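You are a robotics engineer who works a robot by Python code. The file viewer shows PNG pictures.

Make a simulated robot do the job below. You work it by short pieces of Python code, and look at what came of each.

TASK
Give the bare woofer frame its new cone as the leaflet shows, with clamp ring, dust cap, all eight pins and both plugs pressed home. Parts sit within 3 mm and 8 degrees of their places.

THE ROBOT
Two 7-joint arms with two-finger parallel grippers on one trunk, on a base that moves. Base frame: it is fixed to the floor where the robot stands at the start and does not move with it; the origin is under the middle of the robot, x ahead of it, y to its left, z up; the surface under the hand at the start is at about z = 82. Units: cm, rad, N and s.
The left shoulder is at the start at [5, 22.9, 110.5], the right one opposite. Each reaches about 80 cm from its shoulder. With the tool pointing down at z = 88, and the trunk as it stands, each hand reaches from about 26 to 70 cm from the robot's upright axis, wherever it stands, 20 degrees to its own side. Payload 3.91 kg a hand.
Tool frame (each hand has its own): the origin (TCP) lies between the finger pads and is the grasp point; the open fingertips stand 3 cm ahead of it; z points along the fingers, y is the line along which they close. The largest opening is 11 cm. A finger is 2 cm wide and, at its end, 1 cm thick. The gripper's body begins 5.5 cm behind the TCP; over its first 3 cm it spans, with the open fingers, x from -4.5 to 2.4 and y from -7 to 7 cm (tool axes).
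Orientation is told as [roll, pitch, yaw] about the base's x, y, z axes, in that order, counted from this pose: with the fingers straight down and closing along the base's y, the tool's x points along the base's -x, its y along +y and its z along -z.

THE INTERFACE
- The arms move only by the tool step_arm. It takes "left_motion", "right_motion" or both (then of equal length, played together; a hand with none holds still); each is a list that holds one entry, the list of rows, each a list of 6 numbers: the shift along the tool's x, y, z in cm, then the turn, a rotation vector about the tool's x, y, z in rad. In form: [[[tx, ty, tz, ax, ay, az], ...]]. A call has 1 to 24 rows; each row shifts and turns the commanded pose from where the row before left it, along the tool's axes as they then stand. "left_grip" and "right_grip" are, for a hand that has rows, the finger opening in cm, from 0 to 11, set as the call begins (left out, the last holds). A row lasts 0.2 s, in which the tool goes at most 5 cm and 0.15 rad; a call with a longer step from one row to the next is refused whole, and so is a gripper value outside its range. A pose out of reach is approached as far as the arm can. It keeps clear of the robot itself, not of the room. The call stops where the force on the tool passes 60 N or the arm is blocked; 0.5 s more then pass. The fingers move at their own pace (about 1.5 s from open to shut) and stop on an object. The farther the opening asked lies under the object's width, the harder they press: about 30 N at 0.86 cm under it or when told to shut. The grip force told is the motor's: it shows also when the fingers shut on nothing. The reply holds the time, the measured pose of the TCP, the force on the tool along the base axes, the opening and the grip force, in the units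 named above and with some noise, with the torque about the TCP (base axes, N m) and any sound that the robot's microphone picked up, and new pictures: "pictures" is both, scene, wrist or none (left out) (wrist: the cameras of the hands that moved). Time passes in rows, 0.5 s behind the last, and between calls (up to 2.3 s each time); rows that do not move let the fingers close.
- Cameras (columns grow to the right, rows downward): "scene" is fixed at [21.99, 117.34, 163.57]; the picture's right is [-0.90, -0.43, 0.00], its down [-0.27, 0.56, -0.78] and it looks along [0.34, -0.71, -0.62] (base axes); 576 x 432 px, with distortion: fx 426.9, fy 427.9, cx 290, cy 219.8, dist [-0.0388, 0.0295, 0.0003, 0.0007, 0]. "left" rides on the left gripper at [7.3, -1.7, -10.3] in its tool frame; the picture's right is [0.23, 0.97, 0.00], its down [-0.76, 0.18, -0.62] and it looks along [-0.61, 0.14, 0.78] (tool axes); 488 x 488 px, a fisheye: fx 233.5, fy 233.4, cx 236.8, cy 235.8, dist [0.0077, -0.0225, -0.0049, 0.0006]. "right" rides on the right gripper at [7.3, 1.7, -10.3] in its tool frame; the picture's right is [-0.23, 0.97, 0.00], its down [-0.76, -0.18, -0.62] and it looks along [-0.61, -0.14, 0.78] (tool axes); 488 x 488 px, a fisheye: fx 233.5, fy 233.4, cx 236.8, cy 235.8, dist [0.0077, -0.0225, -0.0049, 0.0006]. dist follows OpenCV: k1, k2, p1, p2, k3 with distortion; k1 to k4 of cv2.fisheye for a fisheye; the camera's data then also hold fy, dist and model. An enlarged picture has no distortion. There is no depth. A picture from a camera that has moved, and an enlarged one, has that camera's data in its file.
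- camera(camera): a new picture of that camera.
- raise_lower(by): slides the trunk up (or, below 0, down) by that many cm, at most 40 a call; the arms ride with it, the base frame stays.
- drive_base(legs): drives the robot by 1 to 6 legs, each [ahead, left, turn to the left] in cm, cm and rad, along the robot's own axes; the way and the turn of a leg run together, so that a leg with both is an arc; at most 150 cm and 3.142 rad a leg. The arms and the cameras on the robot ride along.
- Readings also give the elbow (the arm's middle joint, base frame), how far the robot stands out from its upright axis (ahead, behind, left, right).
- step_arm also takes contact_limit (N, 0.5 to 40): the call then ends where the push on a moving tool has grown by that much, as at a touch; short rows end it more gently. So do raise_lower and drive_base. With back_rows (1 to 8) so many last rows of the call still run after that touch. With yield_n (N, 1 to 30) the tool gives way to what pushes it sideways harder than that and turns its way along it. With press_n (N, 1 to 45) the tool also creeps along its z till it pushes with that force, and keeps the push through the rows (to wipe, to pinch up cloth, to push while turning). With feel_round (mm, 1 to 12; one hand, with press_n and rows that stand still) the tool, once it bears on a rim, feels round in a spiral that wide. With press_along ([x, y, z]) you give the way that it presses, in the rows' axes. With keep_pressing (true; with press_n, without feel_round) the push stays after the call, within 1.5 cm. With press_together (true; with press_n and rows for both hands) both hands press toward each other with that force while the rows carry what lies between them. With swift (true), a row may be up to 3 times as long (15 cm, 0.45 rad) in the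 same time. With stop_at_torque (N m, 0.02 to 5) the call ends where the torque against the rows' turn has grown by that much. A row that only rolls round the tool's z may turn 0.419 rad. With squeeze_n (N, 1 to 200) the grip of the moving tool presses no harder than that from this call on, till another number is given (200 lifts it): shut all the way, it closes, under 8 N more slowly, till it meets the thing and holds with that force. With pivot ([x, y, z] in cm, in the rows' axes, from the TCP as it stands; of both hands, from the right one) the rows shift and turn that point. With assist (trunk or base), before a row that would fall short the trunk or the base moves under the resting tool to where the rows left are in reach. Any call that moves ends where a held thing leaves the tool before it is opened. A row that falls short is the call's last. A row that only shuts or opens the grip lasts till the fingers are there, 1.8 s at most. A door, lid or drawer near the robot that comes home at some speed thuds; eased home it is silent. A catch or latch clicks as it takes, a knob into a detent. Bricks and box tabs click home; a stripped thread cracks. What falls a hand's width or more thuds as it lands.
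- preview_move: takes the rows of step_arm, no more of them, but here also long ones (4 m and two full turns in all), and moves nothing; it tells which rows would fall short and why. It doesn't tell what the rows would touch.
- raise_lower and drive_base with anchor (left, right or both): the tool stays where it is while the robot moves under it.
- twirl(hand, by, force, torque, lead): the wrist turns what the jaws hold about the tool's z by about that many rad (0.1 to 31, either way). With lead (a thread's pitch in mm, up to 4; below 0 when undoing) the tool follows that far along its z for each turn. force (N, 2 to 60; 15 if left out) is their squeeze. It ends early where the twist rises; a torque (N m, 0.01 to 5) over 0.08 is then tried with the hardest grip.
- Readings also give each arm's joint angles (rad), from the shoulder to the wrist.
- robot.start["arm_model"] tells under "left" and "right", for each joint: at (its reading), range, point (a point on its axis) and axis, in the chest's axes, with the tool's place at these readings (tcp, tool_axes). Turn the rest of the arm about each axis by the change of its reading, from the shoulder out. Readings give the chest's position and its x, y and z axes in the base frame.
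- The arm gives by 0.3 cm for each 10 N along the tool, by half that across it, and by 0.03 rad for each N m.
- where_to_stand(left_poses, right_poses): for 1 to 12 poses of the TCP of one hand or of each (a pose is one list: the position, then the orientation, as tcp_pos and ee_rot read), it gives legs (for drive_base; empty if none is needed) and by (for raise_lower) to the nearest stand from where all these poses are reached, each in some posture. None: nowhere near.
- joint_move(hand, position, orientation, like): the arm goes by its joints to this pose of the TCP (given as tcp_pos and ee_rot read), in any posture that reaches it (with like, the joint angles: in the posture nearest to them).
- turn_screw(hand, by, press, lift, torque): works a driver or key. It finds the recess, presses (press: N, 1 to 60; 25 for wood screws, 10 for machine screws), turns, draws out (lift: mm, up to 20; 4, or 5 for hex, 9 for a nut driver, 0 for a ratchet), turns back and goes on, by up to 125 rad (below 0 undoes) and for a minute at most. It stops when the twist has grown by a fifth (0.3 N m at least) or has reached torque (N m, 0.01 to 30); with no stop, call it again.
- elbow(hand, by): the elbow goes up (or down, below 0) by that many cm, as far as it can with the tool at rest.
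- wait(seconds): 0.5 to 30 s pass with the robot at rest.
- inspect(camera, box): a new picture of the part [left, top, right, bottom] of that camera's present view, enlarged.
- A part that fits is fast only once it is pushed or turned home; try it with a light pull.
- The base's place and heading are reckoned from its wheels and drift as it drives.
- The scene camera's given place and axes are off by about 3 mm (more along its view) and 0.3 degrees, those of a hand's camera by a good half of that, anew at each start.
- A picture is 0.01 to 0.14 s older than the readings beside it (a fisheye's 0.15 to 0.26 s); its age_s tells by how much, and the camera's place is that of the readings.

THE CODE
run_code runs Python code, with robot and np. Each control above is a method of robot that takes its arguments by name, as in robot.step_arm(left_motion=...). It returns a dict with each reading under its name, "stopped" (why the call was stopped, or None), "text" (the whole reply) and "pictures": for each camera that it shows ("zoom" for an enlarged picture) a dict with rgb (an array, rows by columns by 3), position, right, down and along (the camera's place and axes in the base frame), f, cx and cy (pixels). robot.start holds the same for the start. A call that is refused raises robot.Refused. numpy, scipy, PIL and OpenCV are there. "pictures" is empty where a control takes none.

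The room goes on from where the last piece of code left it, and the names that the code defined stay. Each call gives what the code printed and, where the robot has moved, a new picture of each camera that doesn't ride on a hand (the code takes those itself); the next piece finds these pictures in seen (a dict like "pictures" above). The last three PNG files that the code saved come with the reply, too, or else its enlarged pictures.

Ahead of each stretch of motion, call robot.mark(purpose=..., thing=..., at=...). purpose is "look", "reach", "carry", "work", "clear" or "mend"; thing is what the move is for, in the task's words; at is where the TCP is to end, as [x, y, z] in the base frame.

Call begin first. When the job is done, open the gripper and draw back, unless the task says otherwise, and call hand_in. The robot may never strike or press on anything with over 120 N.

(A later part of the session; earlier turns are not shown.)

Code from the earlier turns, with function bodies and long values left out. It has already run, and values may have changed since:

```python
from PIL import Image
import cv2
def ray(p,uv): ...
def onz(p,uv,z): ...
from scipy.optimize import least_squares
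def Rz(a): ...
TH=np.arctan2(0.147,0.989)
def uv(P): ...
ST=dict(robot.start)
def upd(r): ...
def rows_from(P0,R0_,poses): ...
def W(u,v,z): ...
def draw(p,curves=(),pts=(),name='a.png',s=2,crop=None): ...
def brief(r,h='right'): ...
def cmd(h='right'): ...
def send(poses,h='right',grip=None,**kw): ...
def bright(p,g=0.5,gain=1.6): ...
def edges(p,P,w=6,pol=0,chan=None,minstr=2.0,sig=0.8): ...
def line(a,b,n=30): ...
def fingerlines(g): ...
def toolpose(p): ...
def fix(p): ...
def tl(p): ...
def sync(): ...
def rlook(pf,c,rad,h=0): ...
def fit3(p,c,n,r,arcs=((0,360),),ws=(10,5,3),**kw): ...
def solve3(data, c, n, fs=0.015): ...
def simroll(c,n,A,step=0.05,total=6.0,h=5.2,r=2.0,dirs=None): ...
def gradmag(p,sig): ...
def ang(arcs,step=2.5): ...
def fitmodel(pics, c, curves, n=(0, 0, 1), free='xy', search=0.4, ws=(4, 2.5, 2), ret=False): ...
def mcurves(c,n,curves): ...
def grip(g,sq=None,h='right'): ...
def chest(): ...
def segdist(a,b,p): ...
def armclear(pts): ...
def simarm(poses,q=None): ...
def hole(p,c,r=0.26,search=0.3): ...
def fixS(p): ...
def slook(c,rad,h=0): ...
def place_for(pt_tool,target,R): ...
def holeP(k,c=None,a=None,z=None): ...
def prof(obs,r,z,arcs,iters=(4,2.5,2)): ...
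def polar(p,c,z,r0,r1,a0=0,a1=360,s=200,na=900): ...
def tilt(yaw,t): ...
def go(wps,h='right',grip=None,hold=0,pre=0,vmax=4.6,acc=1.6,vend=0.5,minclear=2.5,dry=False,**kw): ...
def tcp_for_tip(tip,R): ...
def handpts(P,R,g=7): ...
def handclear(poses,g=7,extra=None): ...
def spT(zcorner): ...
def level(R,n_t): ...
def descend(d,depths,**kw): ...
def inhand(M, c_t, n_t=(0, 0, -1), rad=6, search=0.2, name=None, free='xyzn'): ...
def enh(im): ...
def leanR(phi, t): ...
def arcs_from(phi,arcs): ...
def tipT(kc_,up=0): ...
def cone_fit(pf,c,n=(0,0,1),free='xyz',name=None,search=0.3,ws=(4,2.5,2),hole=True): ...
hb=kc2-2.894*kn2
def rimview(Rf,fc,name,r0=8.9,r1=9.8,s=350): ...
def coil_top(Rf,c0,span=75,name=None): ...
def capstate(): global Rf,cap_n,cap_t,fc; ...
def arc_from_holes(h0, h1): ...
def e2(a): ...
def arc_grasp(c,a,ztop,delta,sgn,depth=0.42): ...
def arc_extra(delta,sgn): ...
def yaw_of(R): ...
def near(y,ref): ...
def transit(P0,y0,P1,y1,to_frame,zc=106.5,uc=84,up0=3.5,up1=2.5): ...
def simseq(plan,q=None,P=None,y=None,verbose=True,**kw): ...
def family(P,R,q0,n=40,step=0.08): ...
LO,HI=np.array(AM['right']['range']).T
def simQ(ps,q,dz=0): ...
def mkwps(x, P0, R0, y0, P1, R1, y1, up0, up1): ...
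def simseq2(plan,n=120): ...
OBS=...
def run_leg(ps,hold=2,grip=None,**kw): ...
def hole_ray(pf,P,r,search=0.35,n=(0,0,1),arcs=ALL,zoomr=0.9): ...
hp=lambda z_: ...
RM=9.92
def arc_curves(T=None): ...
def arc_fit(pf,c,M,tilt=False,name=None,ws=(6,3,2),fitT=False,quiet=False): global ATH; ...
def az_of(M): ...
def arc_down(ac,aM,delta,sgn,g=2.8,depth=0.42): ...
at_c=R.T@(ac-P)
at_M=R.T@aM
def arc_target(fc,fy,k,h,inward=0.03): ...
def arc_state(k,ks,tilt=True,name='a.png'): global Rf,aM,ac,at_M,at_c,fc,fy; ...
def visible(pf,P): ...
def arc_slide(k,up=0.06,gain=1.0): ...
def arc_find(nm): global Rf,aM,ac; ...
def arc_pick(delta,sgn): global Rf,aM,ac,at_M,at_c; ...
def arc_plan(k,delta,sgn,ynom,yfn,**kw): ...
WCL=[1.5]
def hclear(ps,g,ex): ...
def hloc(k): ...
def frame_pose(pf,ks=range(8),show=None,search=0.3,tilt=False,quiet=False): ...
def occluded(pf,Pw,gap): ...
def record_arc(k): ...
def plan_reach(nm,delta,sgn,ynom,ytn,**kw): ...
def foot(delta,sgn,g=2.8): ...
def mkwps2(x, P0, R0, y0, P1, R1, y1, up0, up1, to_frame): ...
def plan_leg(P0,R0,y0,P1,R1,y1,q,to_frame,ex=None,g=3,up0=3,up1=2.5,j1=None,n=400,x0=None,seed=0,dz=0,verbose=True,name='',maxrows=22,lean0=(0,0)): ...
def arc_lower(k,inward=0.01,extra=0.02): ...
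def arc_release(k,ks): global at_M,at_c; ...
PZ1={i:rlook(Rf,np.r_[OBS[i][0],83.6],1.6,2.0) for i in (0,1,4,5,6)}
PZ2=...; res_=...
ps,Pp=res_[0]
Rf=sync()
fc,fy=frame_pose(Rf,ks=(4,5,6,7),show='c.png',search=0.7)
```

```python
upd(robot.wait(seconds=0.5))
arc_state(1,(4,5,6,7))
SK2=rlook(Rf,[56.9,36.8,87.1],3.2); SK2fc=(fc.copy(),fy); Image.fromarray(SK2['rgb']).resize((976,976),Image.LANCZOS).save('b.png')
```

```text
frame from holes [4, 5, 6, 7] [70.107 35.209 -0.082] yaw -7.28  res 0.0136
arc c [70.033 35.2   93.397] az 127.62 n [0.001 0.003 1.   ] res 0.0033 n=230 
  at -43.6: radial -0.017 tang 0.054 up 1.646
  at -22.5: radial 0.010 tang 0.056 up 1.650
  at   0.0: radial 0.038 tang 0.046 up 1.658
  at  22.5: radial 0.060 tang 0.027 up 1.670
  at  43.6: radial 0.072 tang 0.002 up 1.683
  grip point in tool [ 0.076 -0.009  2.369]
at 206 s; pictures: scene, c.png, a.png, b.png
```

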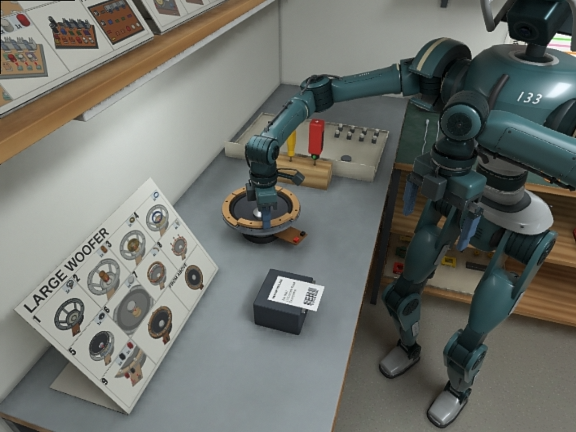

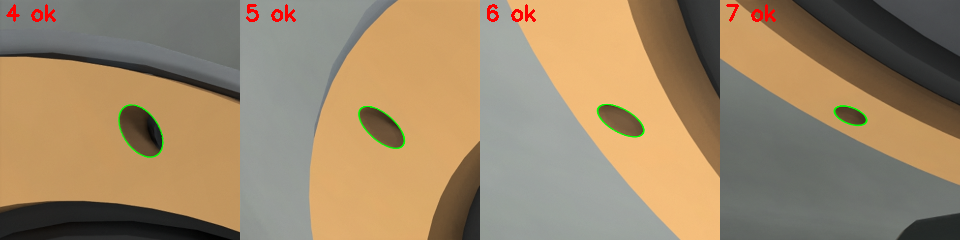

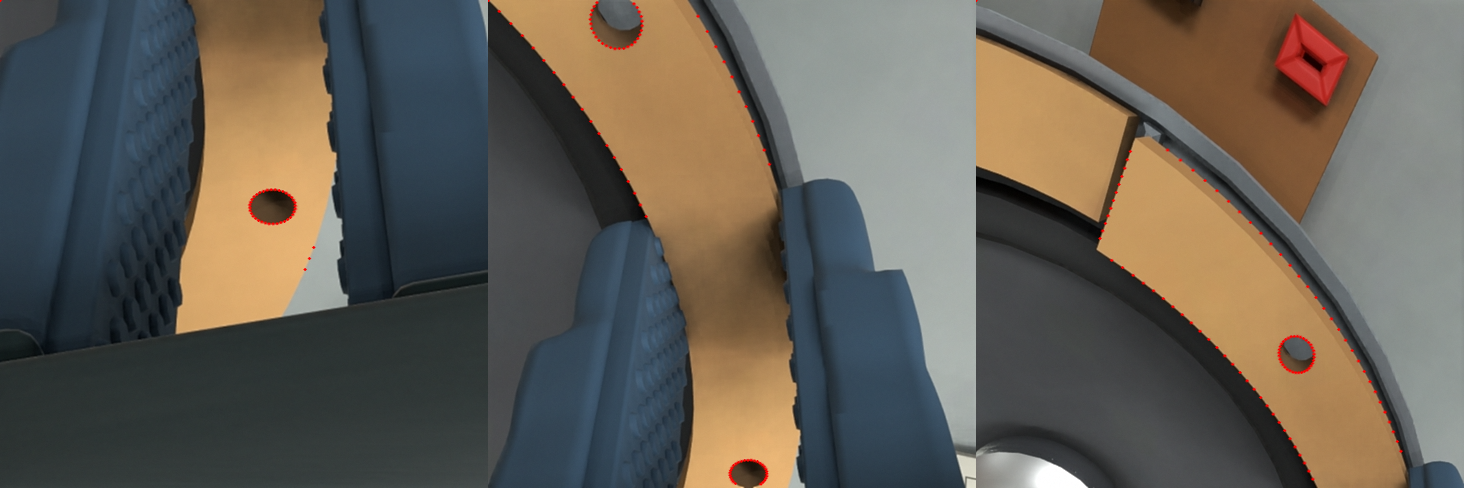

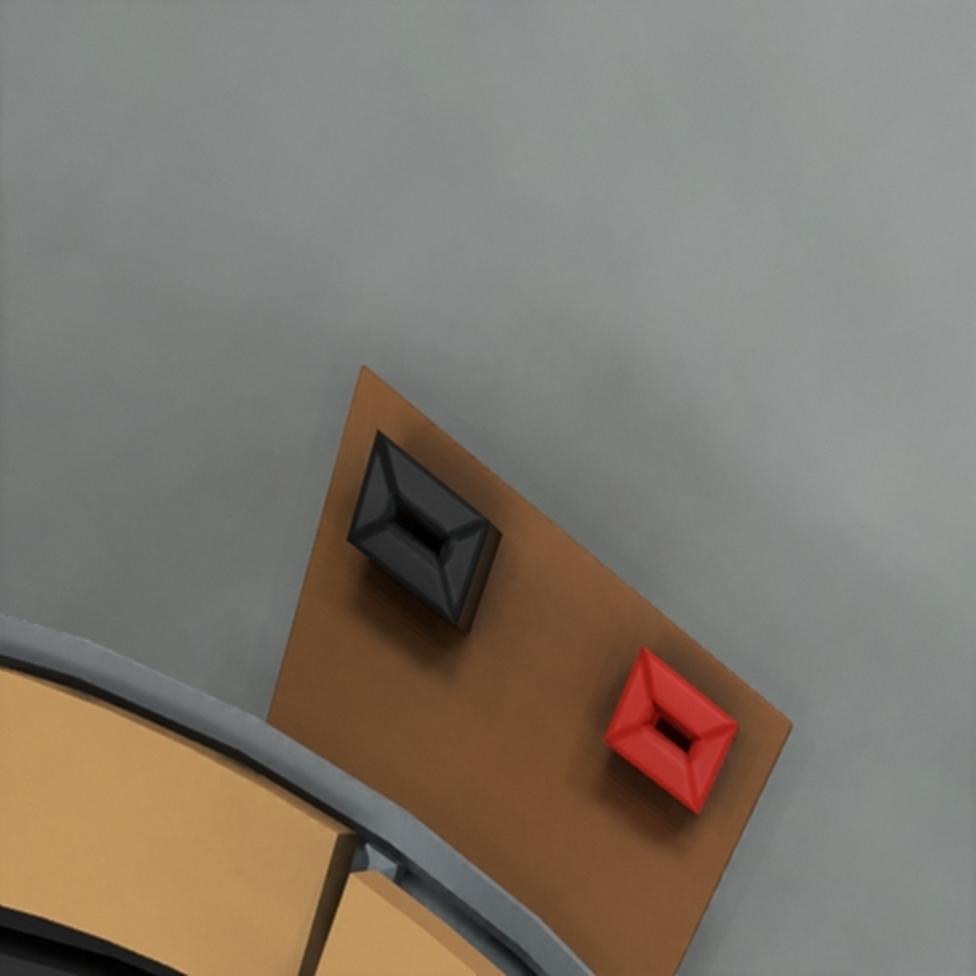

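```python
def arc_lower(k,inward=0.01,end=-0.02):
    P,R=cmd(); Rp=arc_target(fc,fy,k,0,inward)[1]
    Rp=Rz(near(yaw_of(Rp)-yaw_of(R),0))@R; gp=at_c+at_M@[RM,0,0]
    phi=fy+np.pi/4+k*np.pi/2; Pp=np.r_[fc[:2]+(RM-inward)*e2(phi),91.8+fc[2]]-Rp@gp; h=P[2]-Pp[2]
    zs=[z_ for z_ in (1.4,1.0,0.7,0.45,0.28,0.15) if end+0.05<z_<h-0.08]+[end]*3
    return send([(Pp+[0,0,z_],Rp) for z_ in zs],contact_limit=2.5)
r=arc_lower(1,inward=0.0,end=0.13); arc_state(1,(4,5,6,7),tilt=False)
z=rlook(Rf,holeP(3,fc[:2],fy,91.5+fc[2]),0.9); Image.fromarray(bright(z)['rgb']).resize((700,700),Image.LANCZOS).save('b.png')
```

```text
t 208.1 right pos [64.09, 43.0, 94.16] rot [0.006, 0.0, 0.662] F [0.3, -1.3, -0.6] T [0.01, 0.02, -0.02] gap 1.75 gf 16.4 elbow [63.86, 12.77, 116.76] q [1.239, 0.752, -1.377, 1.272, 1.354, -1.459, 0.96] chest z 124.3
   left_mean force: [0.05, 0.02, 0.06]
   right_mean force: [-0.37, -0.01, -0.1]
   right joints allow a turn about the tool's z of: [2.094, -3.84]
   off cmd [-0.01 -0.09 -0.06] [-0.002  0.001 -0.001]
frame from holes [4, 5, 6, 7] [70.188 35.215 -0.102] yaw -7.32  res 0.0138
arc c [70.159 35.204 91.822] az 127.61 n [0.001 0.002 1.   ] res 0.0061 n=230 
  at -43.6: radial -0.014 tang 0.016 up 0.104
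  at -22.5: radial -0.003 tang 0.020 up 0.109
  at   0.0: radial 0.009 tang 0.018 up 0.117
  at  22.5: radial 0.020 tang 0.013 up 0.126
  at  43.6: radial 0.027 tang 0.004 up 0.133
  grip point in tool [ 0.069 -0.015  2.381]
at 208 s; pictures: scene, c.png, a.png, b.png
```

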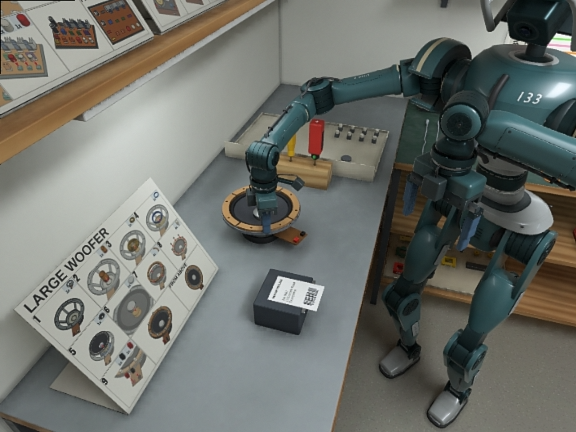

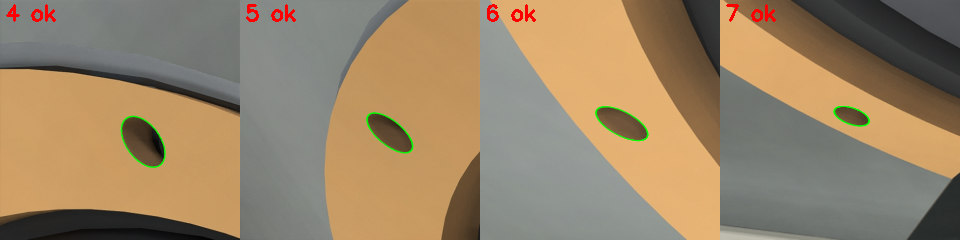

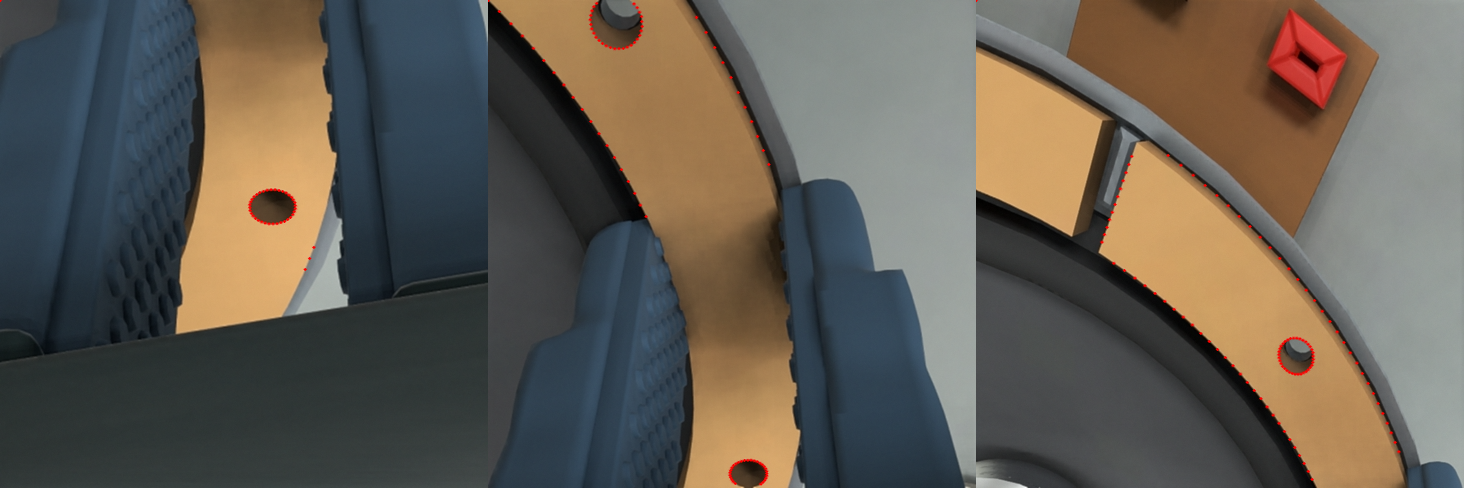

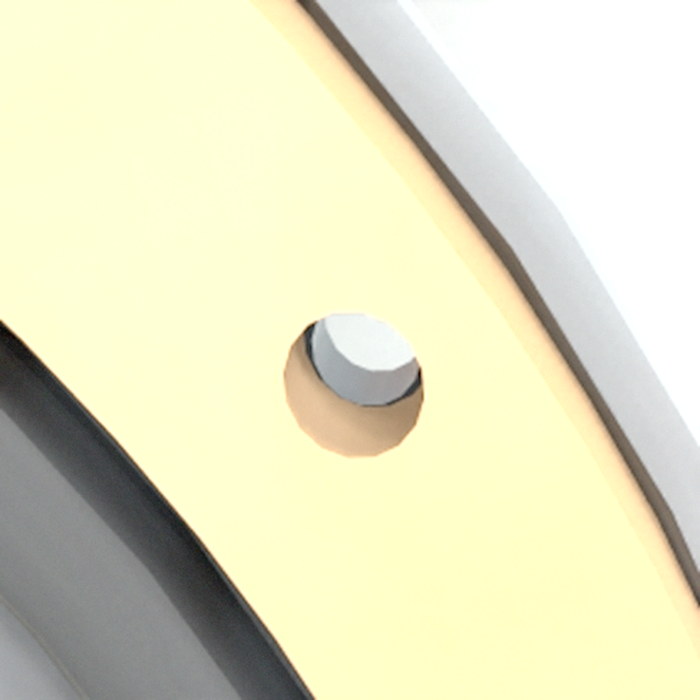

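```python
r=arc_release(1,(4,5,6,7)); record_arc(1)
SK3=rlook(Rf,[56.9,36.8,87.1],3.2); SK3fc=(fc.copy(),fy)
z=PZ2[1]; Image.fromarray(z['rgb']).resize((976,976),Image.LANCZOS).save('b.png'); print(z['position'])
zs_=slook([65.5,-34.5,84.5],10); ZP=zs_; Image.fromarray(bright(zs_)['rgb']).resize((1152,int(1152*zs_['rgb'].shape[0]/zs_['rgb'].shape[1])),Image.LANCZOS).save('c.png')
```

```text
t 208.7 right pos [64.03, 43.06, 94.46] rot [0.006, 0.0, 0.662] F [-0.2, 0.6, 0.6] T [0.02, -0.01, 0.02] gap 2.85 gf 0.0 elbow [63.86, 13.24, 117.17] q [1.243, 0.754, -1.375, 1.276, 1.356, -1.464, 0.962] chest z 124.3
   right joints allow a turn about the tool's z of: [2.094, -3.84]
   off cmd [-0.13 -0.04  0.01] [-0.003  0.001  0.001]
frame from holes [4, 5, 6, 7] [70.228 35.145  0.218] yaw -7.28  res 0.0134
arc c [70.278 35.157 91.986] az 128.01 n [-0.  0.  1.] res 0.0052 n=312 
  at -43.6: radial 0.017 tang 0.003 up -0.032
  at -22.5: radial -0.002 tang -0.000 up -0.032
  at   0.0: radial -0.021 tang 0.004 up -0.032
  at  22.5: radial -0.037 tang 0.016 up -0.032
  at  43.6: radial -0.048 tang 0.032 up -0.032
  grip point in tool [ 0.056 -0.043  2.606]
{0: (0.024, -0.009), 1: (0.004, -0.021), 6: (np.float64(-0.033), np.float64(0.072)), 7: (np.float64(0.023), np.float64(0.077)), 4: (np.float64(0.023), np.float64(0.015)), 5: (np.float64(0.022), np.float64(-0.004)), 2: (np.float64(-0.002), np.float64(-0.0)), 3: (np.float64(-0.037), np.float64(0.016))}
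[ 54.909 -25.149  95.981]
at 209 s; pictures: scene, a.png, b.png, c.png
```

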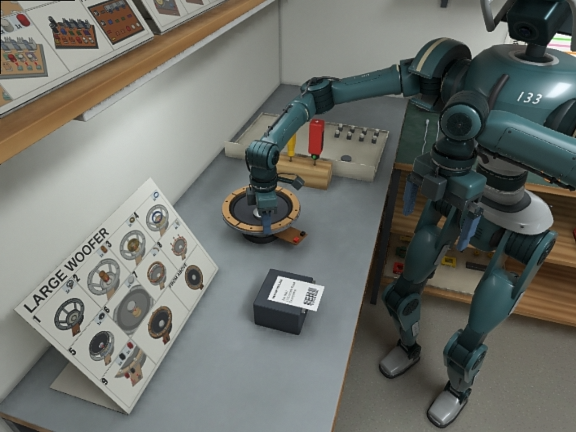

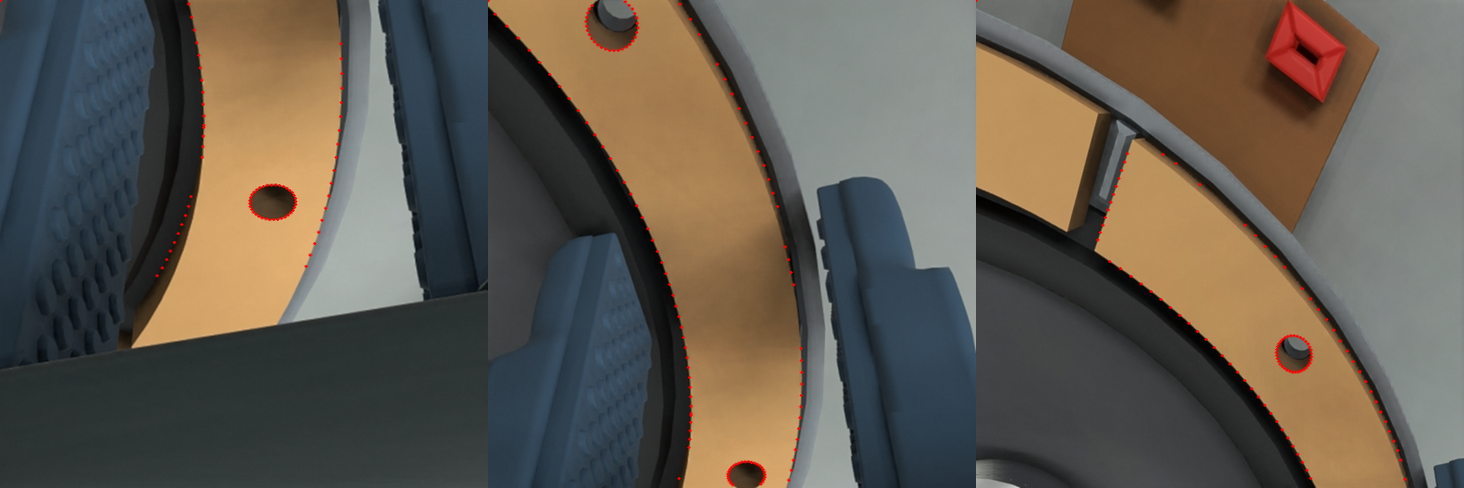

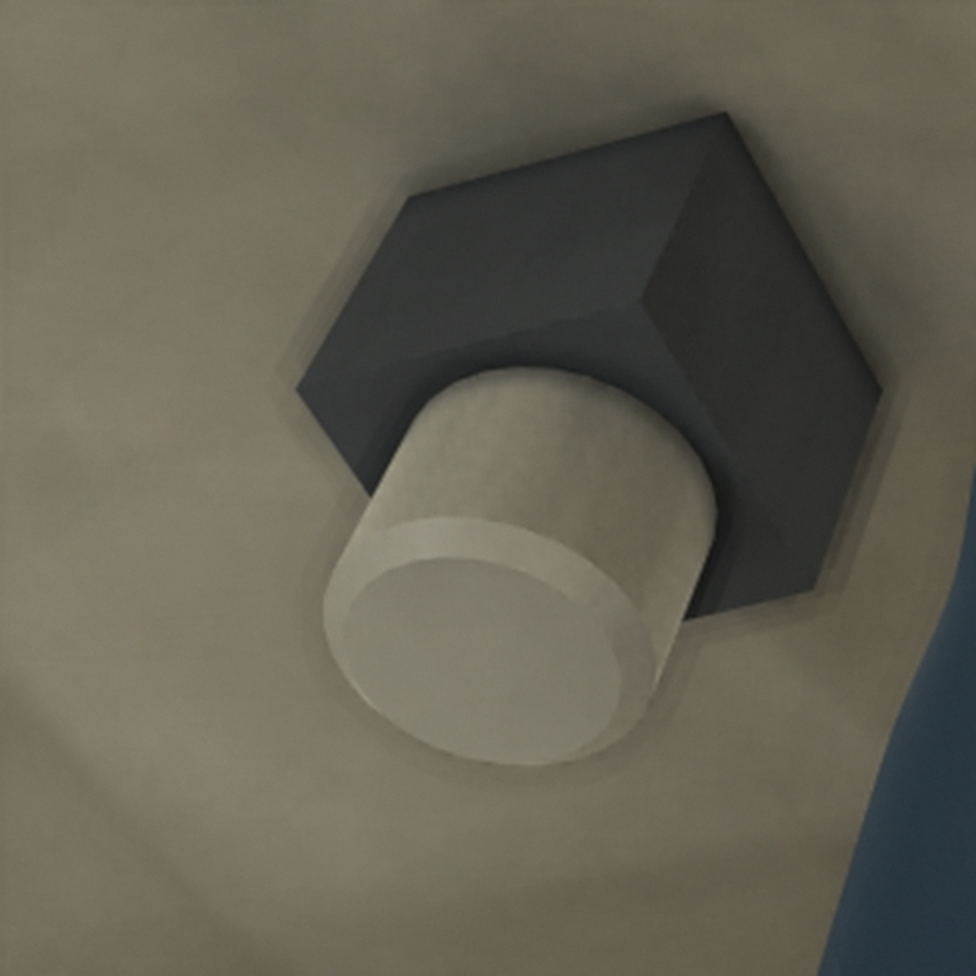

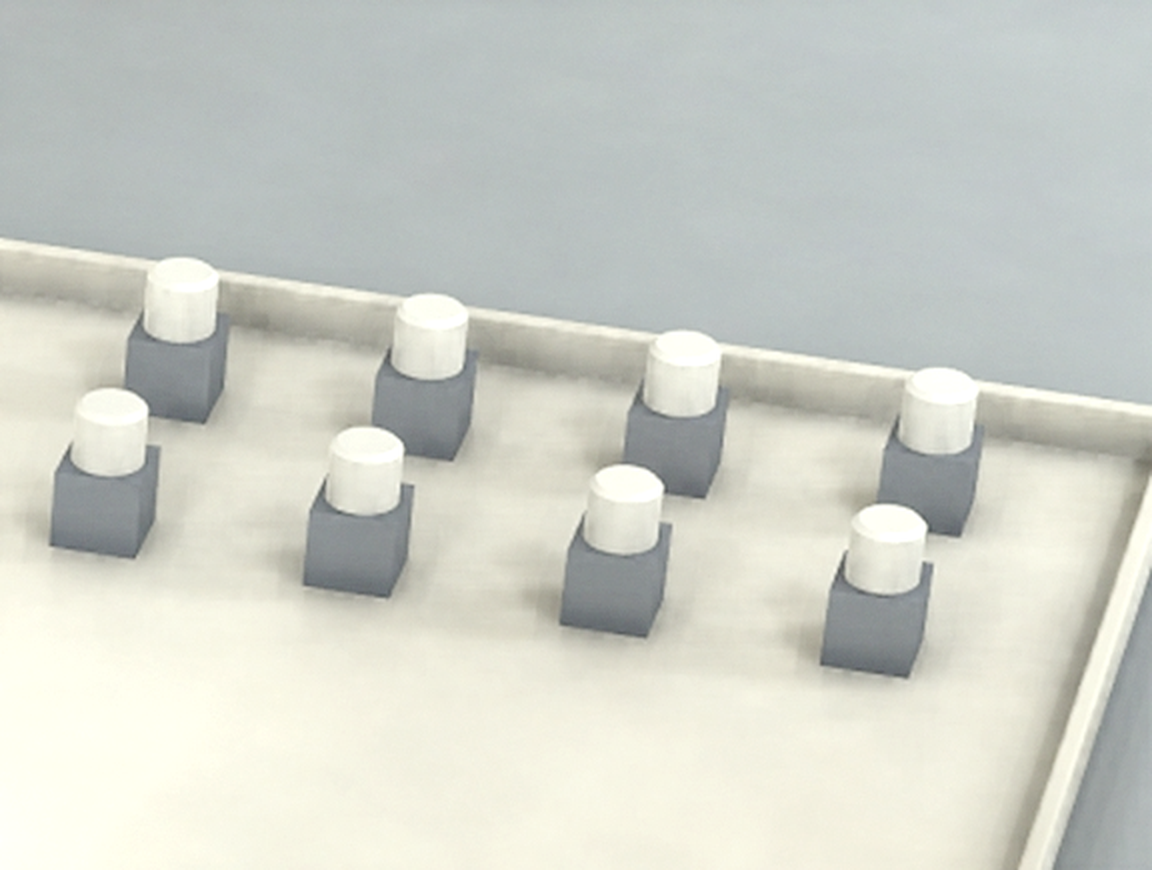

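```python
z=PZ2[1]; fl=82.54; S_=lambda a:(np.array(a,float)+0.5)/2-0.5
b=onz(z,S_([[409,197],[725,111],[882,391]]),fl); print(b.round(2),np.linalg.norm(np.diff(b,axis=0),axis=1))
o=least_squares(lambda h:(onz(z,S_([[296,389],[640,298],[815,589]]),fl+h[0])-b)[:,:2].ravel(),[1.6]); SH=o.x[0]; print('stand h',SH,o.fun.round(2)); cs=(b[0]+b[2])/2; print(cs)
pb=S_([[420,412],[470,376],[530,366],[600,383],[670,428],[712,490]]); pc=S_([[324,600],[345,549],[400,521],[470,519],[550,541],[620,592],[654,660]]); pt=S_([[344,625],[375,577],[450,558],[540,578],[605,635],[619,690],[590,742],[520,765],[430,744],[365,690]])
def f(v):
    rr=lambda p,zz:np.linalg.norm(onz(z,p,zz)[:,:2]-v[:2],axis=1)
    return np.r_[rr(pb,fl+SH)-v[2],rr(pc,fl+SH+v[3])-v[2],rr(pt,fl+SH+v[4])-v[5]]
o=least_squares(f,[*cs[:2],0.7,1.2,1.3,0.58]); print(o.x.round(3),np.abs(o.fun).max()); pv=o.x
# all pins from the scene picture
s_=ZP['rgb'].shape[1]/1152
tops=np.array([[888,524],[625,484],[366,445],[111,406],[939,386],[684,348],[431,311],[181,274]])*s_
PINS=onz(ZP,tops,82.6+SH+pv[4]); print(PINS.round(2)); print([np.round(uv(p),2) for p in PINS])
```

```text
[[ 62.5  -32.57  82.54]
 [ 62.24 -30.9   82.54]
 [ 63.92 -30.64  82.54]] [1.69  1.704]
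stand h 1.5849426658918822 [ 0.   -0.01 -0.    0.01  0.    0.01]
[ 63.213 -31.606  82.54 ]
[ 63.228 -31.623   0.703   1.079   1.188   0.579] 0.017160595863763506
[[ 58.3  -32.05  85.37]
 [ 63.24 -31.32  85.37]
 [ 68.18 -30.57  85.37]
 [ 73.12 -29.85  85.37]
 [ 59.25 -37.96  85.37]
 [ 64.16 -37.24  85.37]
 [ 69.1  -36.49  85.37]
 [ 74.06 -35.76  85.37]]
[array([ 52.95, -40.27]), array([ 57.95, -40.28]), array([ 62.94, -40.26]), array([ 67.94, -40.27]), array([ 53.02, -46.26]), array([ 57.99, -46.27]), array([ 62.99, -46.25]), array([ 68.  , -46.26])]
at 209 s; pictures: none, as the robot has not moved
```

```python
PINS[:,:2]+=[0.03,-0.15]; PHR,PHH=0.70,1.19
for i in range(8): OBS[i]=(PINS[i,:2].copy(),1.2,85.4)
def best_margin(P,R,q0):
    fam=family(P,R,q0,n=25,step=0.06)
    if not fam: return None
    m=[np.minimum(q-LO,HI-q).min() for q,_,_ in fam]; j=int(np.argmax(m)); ok=[f_[0][0] for f_,mm in zip(fam,m) if mm>0.1]
    return round(m[j],2),fam[j][0].round(2),(round(min(ok),2),round(max(ok),2)) if ok else None
for i in range(8):
    for yw,t in ((10,0),(10,-0.12),(60,0),(60,-0.12),(60,0.12)):
        if i not in (0,4,5) and (yw,t)!=(10,0): continue
        R_=tilt(np.radians(yw),t); print(i,yw,t,best_margin(tcp_for_tip(PINS[i]-[0,0,0.85],R_),R_,[1.15,2.35,-2.38,1.6,2.0,-0.5,-0.2-np.radians(yw-10)]))
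```

```text
0 10 0 (np.float64(0.11), array([ 1.12,  2.45, -2.46,  1.66,  2.2 , -0.45, -0.43]), (np.float64(1.12), np.float64(1.13)))
0 10 -0.12 (np.float64(0.15), array([ 1.14,  2.41, -2.42,  1.61,  2.1 , -0.61, -0.32]), (np.float64(1.04), np.float64(1.21)))
0 60 0 (np.float64(0.11), array([ 1.12,  2.45, -2.46,  1.66,  2.2 , -0.45, -1.3 ]), (np.float64(1.12), np.float64(1.13)))
0 60 -0.12 (np.float64(0.15), array([ 1.1 ,  2.41, -2.42,  1.71,  1.88, -0.5 , -0.95]), (np.float64(0.91), np.float64(1.15)))
0 60 0.12 (np.float64(0.07), array([ 1.16,  2.49, -2.49,  1.61,  2.5 , -0.47, -1.64]), None)
1 10 0 (np.float64(0.18), array([ 1.17,  2.38, -2.38,  1.56,  2.15, -0.56, -0.35]), (np.float64(0.94), np.float64(1.26)))
2 10 0 (np.float64(0.24), array([ 1.29,  2.33, -2.31,  1.42,  2.07, -0.71, -0.28]), (np.float64(0.95), np.float64(1.51)))
3 10 0 (np.float64(0.3), array([ 1.44,  2.26, -2.27,  1.25,  1.98, -0.86, -0.25]), (np.float64(0.99), np.float64(1.86)))
4 10 0 (np.float64(0.08), array([ 1.26,  2.48, -2.48,  1.4 ,  2.29, -0.62, -0.65]), None)
4 10 -0.12 (np.float64(0.12), array([ 1.29,  2.44, -2.45,  1.35,  2.16, -0.77, -0.53]), (np.float64(1.29), np.float64(1.29)))
4 60 0 (np.float64(0.08), array([ 1.26,  2.48, -2.48,  1.4 ,  2.29, -0.62, -1.53]), None)
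4 60 -0.12 (np.float64(0.1), array([ 1.25,  2.47, -2.44,  1.46,  2.  , -0.64, -1.24]), None)
4 60 0.12 (np.float64(0.05), array([ 1.3 ,  2.52, -2.5 ,  1.33,  2.5 , -0.67, -1.76]), None)
5 10 0 (np.float64(0.15), array([ 1.33,  2.41, -2.42,  1.29,  2.23, -0.72, -0.57]), (np.float64(1.27), np.float64(1.39)))
5 10 -0.12 (np.float64(0.18), array([ 1.4 ,  2.38, -2.37,  1.22,  2.06, -0.91, -0.47]), (np.float64(1.3), np.float64(1.5)))
5 60 0 (np.float64(0.15), array([ 1.33,  2.41, -2.42,  1.29,  2.23, -0.72, -1.44]), (np.float64(1.27), np.float64(1.39)))
5 60 -0.12 (np.float64(0.18), array([ 1.32,  2.38, -2.38,  1.34,  1.99, -0.74, -1.21]), (np.float64(1.21), np.float64(1.41)))
5 60 0.12 (np.float64(0.12), array([ 1.38,  2.45, -2.43,  1.22,  2.4 , -0.76, -1.65]), (np.float64(1.36), np.float64(1.39)))
6 10 0 (np.float64(0.21), array([ 1.45,  2.34, -2.35,  1.14,  2.12, -0.86, -0.5 ]), (np.float64(1.33), np.float64(1.64)))
7 10 0 (np.float64(0.29), array([ 1.67,  2.28, -2.27,  0.94,  1.92, -1.04, -0.47]), (np.float64(1.47), np.float64(2.15)))
at 209 s; pictures: none, as the robot has not moved
```

```python
def box_edges(c,M,size,o,crease=False,m=7):
    # silhouette edges of a box centred at c with axes M, seen from o: list of (points, direction)
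    h=np.array(size)/2; ol=M.T@(o-c); out=[]
    for ax in range(3):
        a,b=[i for i in range(3) if i!=ax]
        for sa in (-1,1):
            for sb in (-1,1):
                va,vb=sa*ol[a]-h[a],sb*ol[b]-h[b]
                if min(abs(va),abs(vb))<0.06*np.linalg.norm(ol) and max(va,vb)>0 and not crease and min(va,vb)>-0.06*np.linalg.norm(ol) and max(va,vb)<0.06*np.linalg.norm(ol): continue
                if (va>0)!=(vb>0) or (crease and va>0 and vb>0):
                    p=np.zeros((m,3)); p[:,a]=sa*h[a]; p[:,b]=sb*h[b]; p[:,ax]=np.linspace(-0.8,0.8,m)*h[ax]; out.append((c+p@M.T,M[:,ax]))
    return out
def behind_cyl(o,Pw,c,r,z0,z1):
    occ=np.zeros(len(Pw),bool)
    for zz in np.linspace(z0,z1,14):
        t=(zz-Pw[:,2])/(o[2]-Pw[:,2]); q=Pw+(o-Pw)*t[:,None]; occ|=(t>=0)&(np.linalg.norm(q[:,:2]-c[:2],axis=1)<r)
    return occ
TAKEN=set(); STH=1.59
def stands_fit(pf,idx=range(8),zooms=None,name=None,ws=(30,14,6,3),quiet=False):
    o=pf['position']; gap=ST['right_finger_gap']; C0=np.array([np.r_[p[:2],82.6+STH/2] for p in PGRID]); mid=C0.mean(0)
    if zooms is None:
        zooms={}
        for i in idx:
            if visible(pf,C0[i]) and np.linalg.norm((C0[i]-o)[:2])<16 and len(zooms)<5 and not occluded(pf,C0[i][None]+[0,0,-0.5],gap).all(): zooms[i]=rlook(pf,C0[i]-[0,0,0.8],1.9,2.8)
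    v=np.zeros(4)
    for w in ws:
        data=[]; Q=Rz(v[3])
        for i,z in zooms.items():
            c=mid+Q@(C0[i]-mid)+v[:3]
            for Pw,t in box_edges(c,Rz(TH+v[3]),(1.7,1.7,STH),o):
                e,ok=edges(z,Pw,w,chan=(1/3,1/3,1/3),minstr=4); ok&=~occluded(pf,Pw,gap)
                for j in range(8):
                    if j not in TAKEN: ok&=~behind_cyl(o,Pw,mid+Q@(C0[j]-mid)+v[:3],0.8,c[2]+STH/2,c[2]+STH/2+1.25)
                if ok.any(): data.append((i,e[ok],ray(z,e[ok]),(Pw[ok]-mid-v[:3])@Q,np.tile(Q.T@t,(ok.sum(),1))))
        D,PL,TL=[np.vstack([d[k] for d in data]) for k in (2,3,4)]
        def f(x):
            Q=Rz(x[3]); n=np.cross(D,TL@Q.T); n/=np.linalg.norm(n,axis=1)[:,None]; return np.r_[((mid+PL@Q.T+x[:3]-o)*n).sum(1),0.5*x[3],0.01*x[2]]
        r_=least_squares(f,v,loss='cauchy',f_scale=0.0015*w+0.004); v=r_.x
    if name: Image.fromarray(np.hstack([cv2.resize(draw(z,[],np.vstack([d[1] for d in data if d[0]==i]+[np.zeros((1,2))]),None,s=1),(330,330)) for i,z in zooms.items()])).save(name)
    if not quiet: print('stands',list(zooms),'shift',v[:3].round(3),'yaw %.2f'%np.degrees(v[3]),'res %.4f n=%d'%(np.median(abs(r_.fun)),len(D)))
    return np.array([mid+Rz(v[3])@(c-mid)+v[:3]+[0,0,STH/2] for c in C0])   # head bottoms
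def head_fit(pf,hb,n=(0,0,1),z=None,name=None,search=0.12,free='xy',span=62,quiet=False):
    hb=np.array(hb,float); z=z or rlook(pf,hb,1.1,1.2); d=pf['position']-hb; az=np.arctan2(d[1],d[0])
    M=[(0.70,0,arcs_from(az,((-span,span),))),(0.70,1.08,arcs_from(az,((-span,span),))),(0.58,1.19,arcs_from(az,((-span,span),)))]
    c,n,res=fitmodel(z,hb,M,n=n,free=free,search=search,ws=(5,3,2))
    if name: draw(z,mcurves(c,n,M),[],name)
    if not quiet: print('head bottom',c.round(3),'res %.4f'%res)
    return c
PGRID=np.array([W(u_,v_,0) for v_ in (-40.42,-46.42) for u_ in (53.0,58.0,63.0,68.0)])
pf_={'position':PZ2[1]['position']}
_occ=occluded; occluded=lambda pf,Pw,gap: np.zeros(len(Pw),bool)
HB=stands_fit(pf_,zooms=PZ2,name='a.png'); 
for i in PZ2: print(i,(head_fit(pf_,HB[i],z=PZ2[i],name='b.png')-HB[i]).round(3))
HB1=stands_fit({'position':PZ1[1]['position']},zooms=PZ1)
occluded=_occ
```

```text
stands [0, 1, 4, 5] shift [-0.088 -0.138 -0.061] yaw 0.35 res 0.0013 n=111
head bottom [ 58.272 -32.386  84.129] res 0.0024
0 [ 0.004 -0.012  0.   ]
head bottom [ 63.221 -31.615  84.129] res 0.0027
1 [ 0.012 -0.005  0.   ]
head bottom [ 59.191 -38.319  84.129] res 0.0035
4 [ 0.005 -0.015  0.   ]
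head bottom [ 64.132 -37.551  84.129] res 0.0044
5 [ 0.005 -0.013  0.   ]
stands [0, 1, 4, 5, 6] shift [-0.11  -0.039 -0.052] yaw 0.28 res 0.0017 n=140
at 209 s; pictures: a.png, b.png
```

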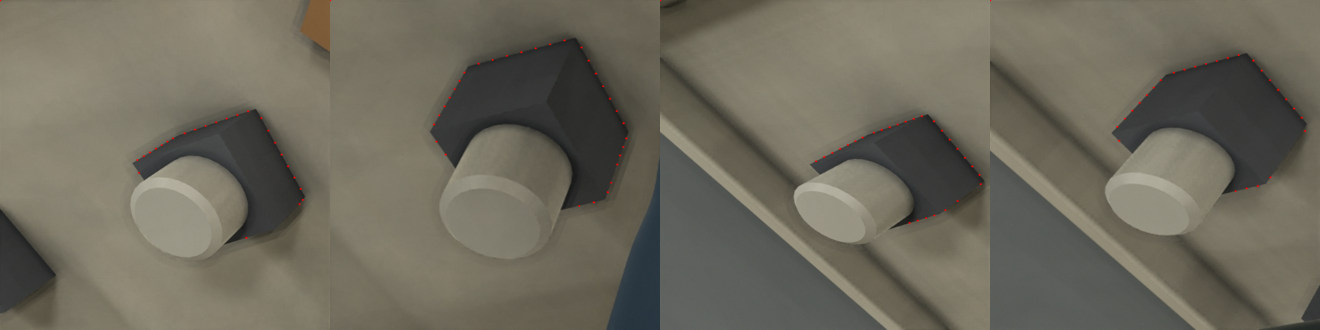

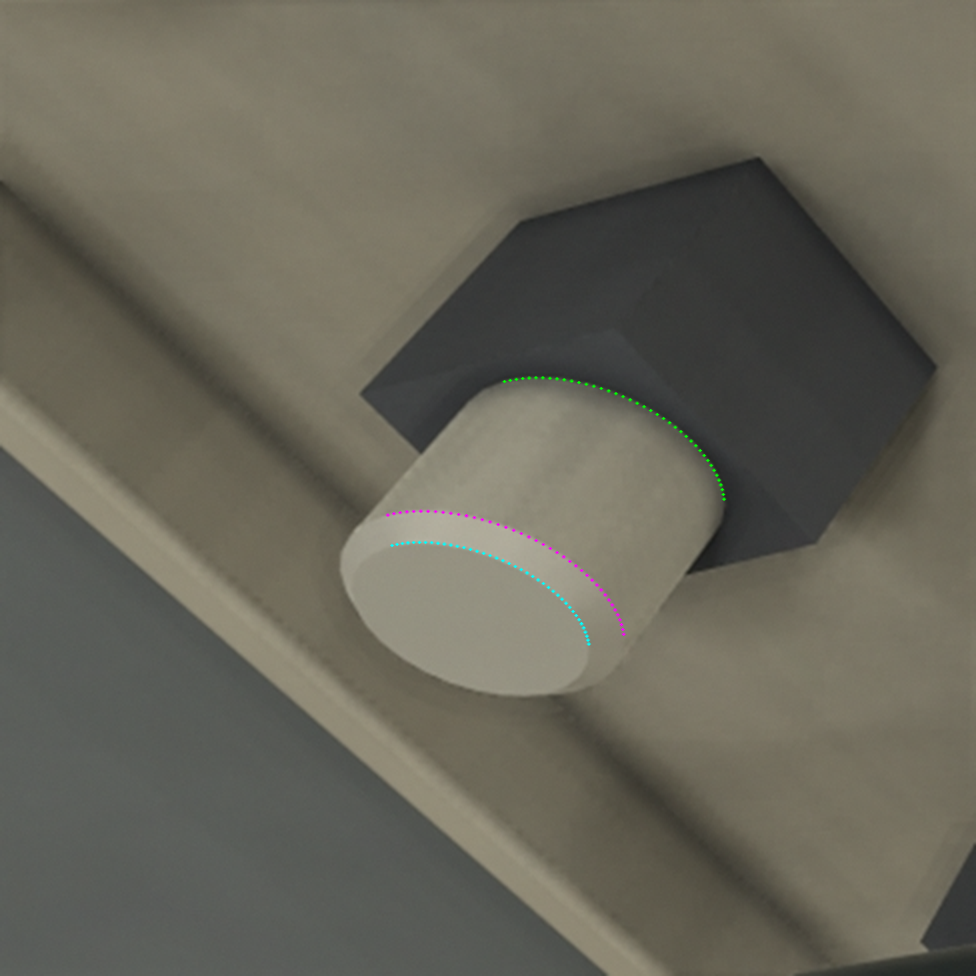

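```python
PGRID[:,:2]+=[-0.06,-0.07]
GD=0.85   # grip depth on the head
def pin_grasp(hb,R): return np.array(hb)+[0,0,PHH-GD]-2.95*R[:,2]
def show_path(ps): print(' | '.join('%.0f %.0f %.1f'%(*uv(p_[0]),p_[0][2]) for p_ in ps))
def pin_plan_reach(i,ynom,yt,t=0,j1=1.3,**kw):
    P,R=cmd(); y=near(yaw_of(R),np.radians(ynom)); Rg=tilt(np.radians(yt),t); Pg=pin_grasp(PGRID[i]+[0,0,84.19],Rg)
    ps,q,x=plan_leg(P,R,y,Pg+[0,0,1.4],Rg,np.radians(yt),np.array(ST['right_joint angles']),False,g=2.8,up0=3,up1=2,n=300,j1=j1,**kw); show_path(ps); return ps,Pg
def run_leg(ps,hold=2,grip=None,**kw):
    P,R=cmd(); n=len(ps); ps=(ps+[ps[-1]]*hold)[:24]
    if n>24: raise ValueError('too long')
    t=robot.preview_move(right_motion=[rows_from(P,R,ps)])['text']
    if 'short' in t: raise ValueError(t)
    r=send(ps,grip=grip,**kw)
    if len(ps)-n<2: upd(robot.wait(seconds=0.5))
    return r
def pin_find(i):
    global Rf,hb
    Rf=sync(); order=sorted(range(8),key=lambda j:np.linalg.norm(PGRID[j,:2]-0.5*(PGRID[i,:2]+Rf['position'][:2])))
    HB=stands_fit(Rf,idx=order,name='a.png'); hb=head_fit(Rf,HB[i],name='b.png'); P,R=cmd(); print('head bottom in tool',(R.T@(hb-P)).round(3)); return hb
WCL[0]=0.7
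ps,Pg=pin_plan_reach(3,37,20,j1=1.4)
robot.mark(purpose='reach',thing='pin',at=Pg.tolist())
r=run_leg(ps); pin_find(3)
Image.fromarray(Rf['rgb']).resize((976,976),Image.LANCZOS).save('c.png')
```

```text
cost 15.6 22 rows arm 5.5 hand 2.8 wall 3.3 err 0.01 dq 0.12 mar 0.26 s6 0.88 L 86 q [ 1.4   2.27 -2.22  1.28  1.98 -0.88 -0.42] lean [-0.01  0.01] yawf [0.02 0.51 0.92]
70 33 95.8 | 70 32 97.7 | 72 28 97.7 | 74 24 97.7 | 76 20 97.7 | 77 16 97.7 | 79 12 97.8 | 80 7 97.8 | 81 3 97.9 | 82 -2 98.4 | 83 -6 98.9 | 83 -10 99.1 | 82 -15 98.8 | 80 -19 98.4 | 78 -23 97.7 | 76 -27 97.0 | 74 -31 96.2 | 72 -35 95.2 | 69 -38 93.8 | 68 -40 91.4 | 68 -40 89.4 | 68 -40 88.9
t 213.6 right pos [73.4, -29.95, 89.19] rot [-0.006, 0.009, 0.357] F [0.7, 0.1, 0.3] T [0.04, -0.03, 0.03] gap 2.85 gf 0.1 elbow [49.7, -26.54, 126.17] q [1.405, 2.272, -2.206, 1.269, 1.962, -0.901, -0.417] chest z 124.3
   left_mean force: [0.17, 0.2, -0.27]
   right_mean force: [0.13, 0.03, 0.12]
   right joints allow a turn about the tool's z of: [3.84, -2.618]
   off cmd [0.26 0.1  0.31] [-0.009  0.006  0.008]
stands [2, 3, 6, 1, 7] shift [-0.063 -0.031  0.011] yaw 0.37 res 0.0024 n=142
head bottom [ 73.06  -30.035  84.201] res 0.0018
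head bottom in tool [0.419 0.225 4.939]
at 214 s; pictures: scene, a.png, b.png, c.png
```

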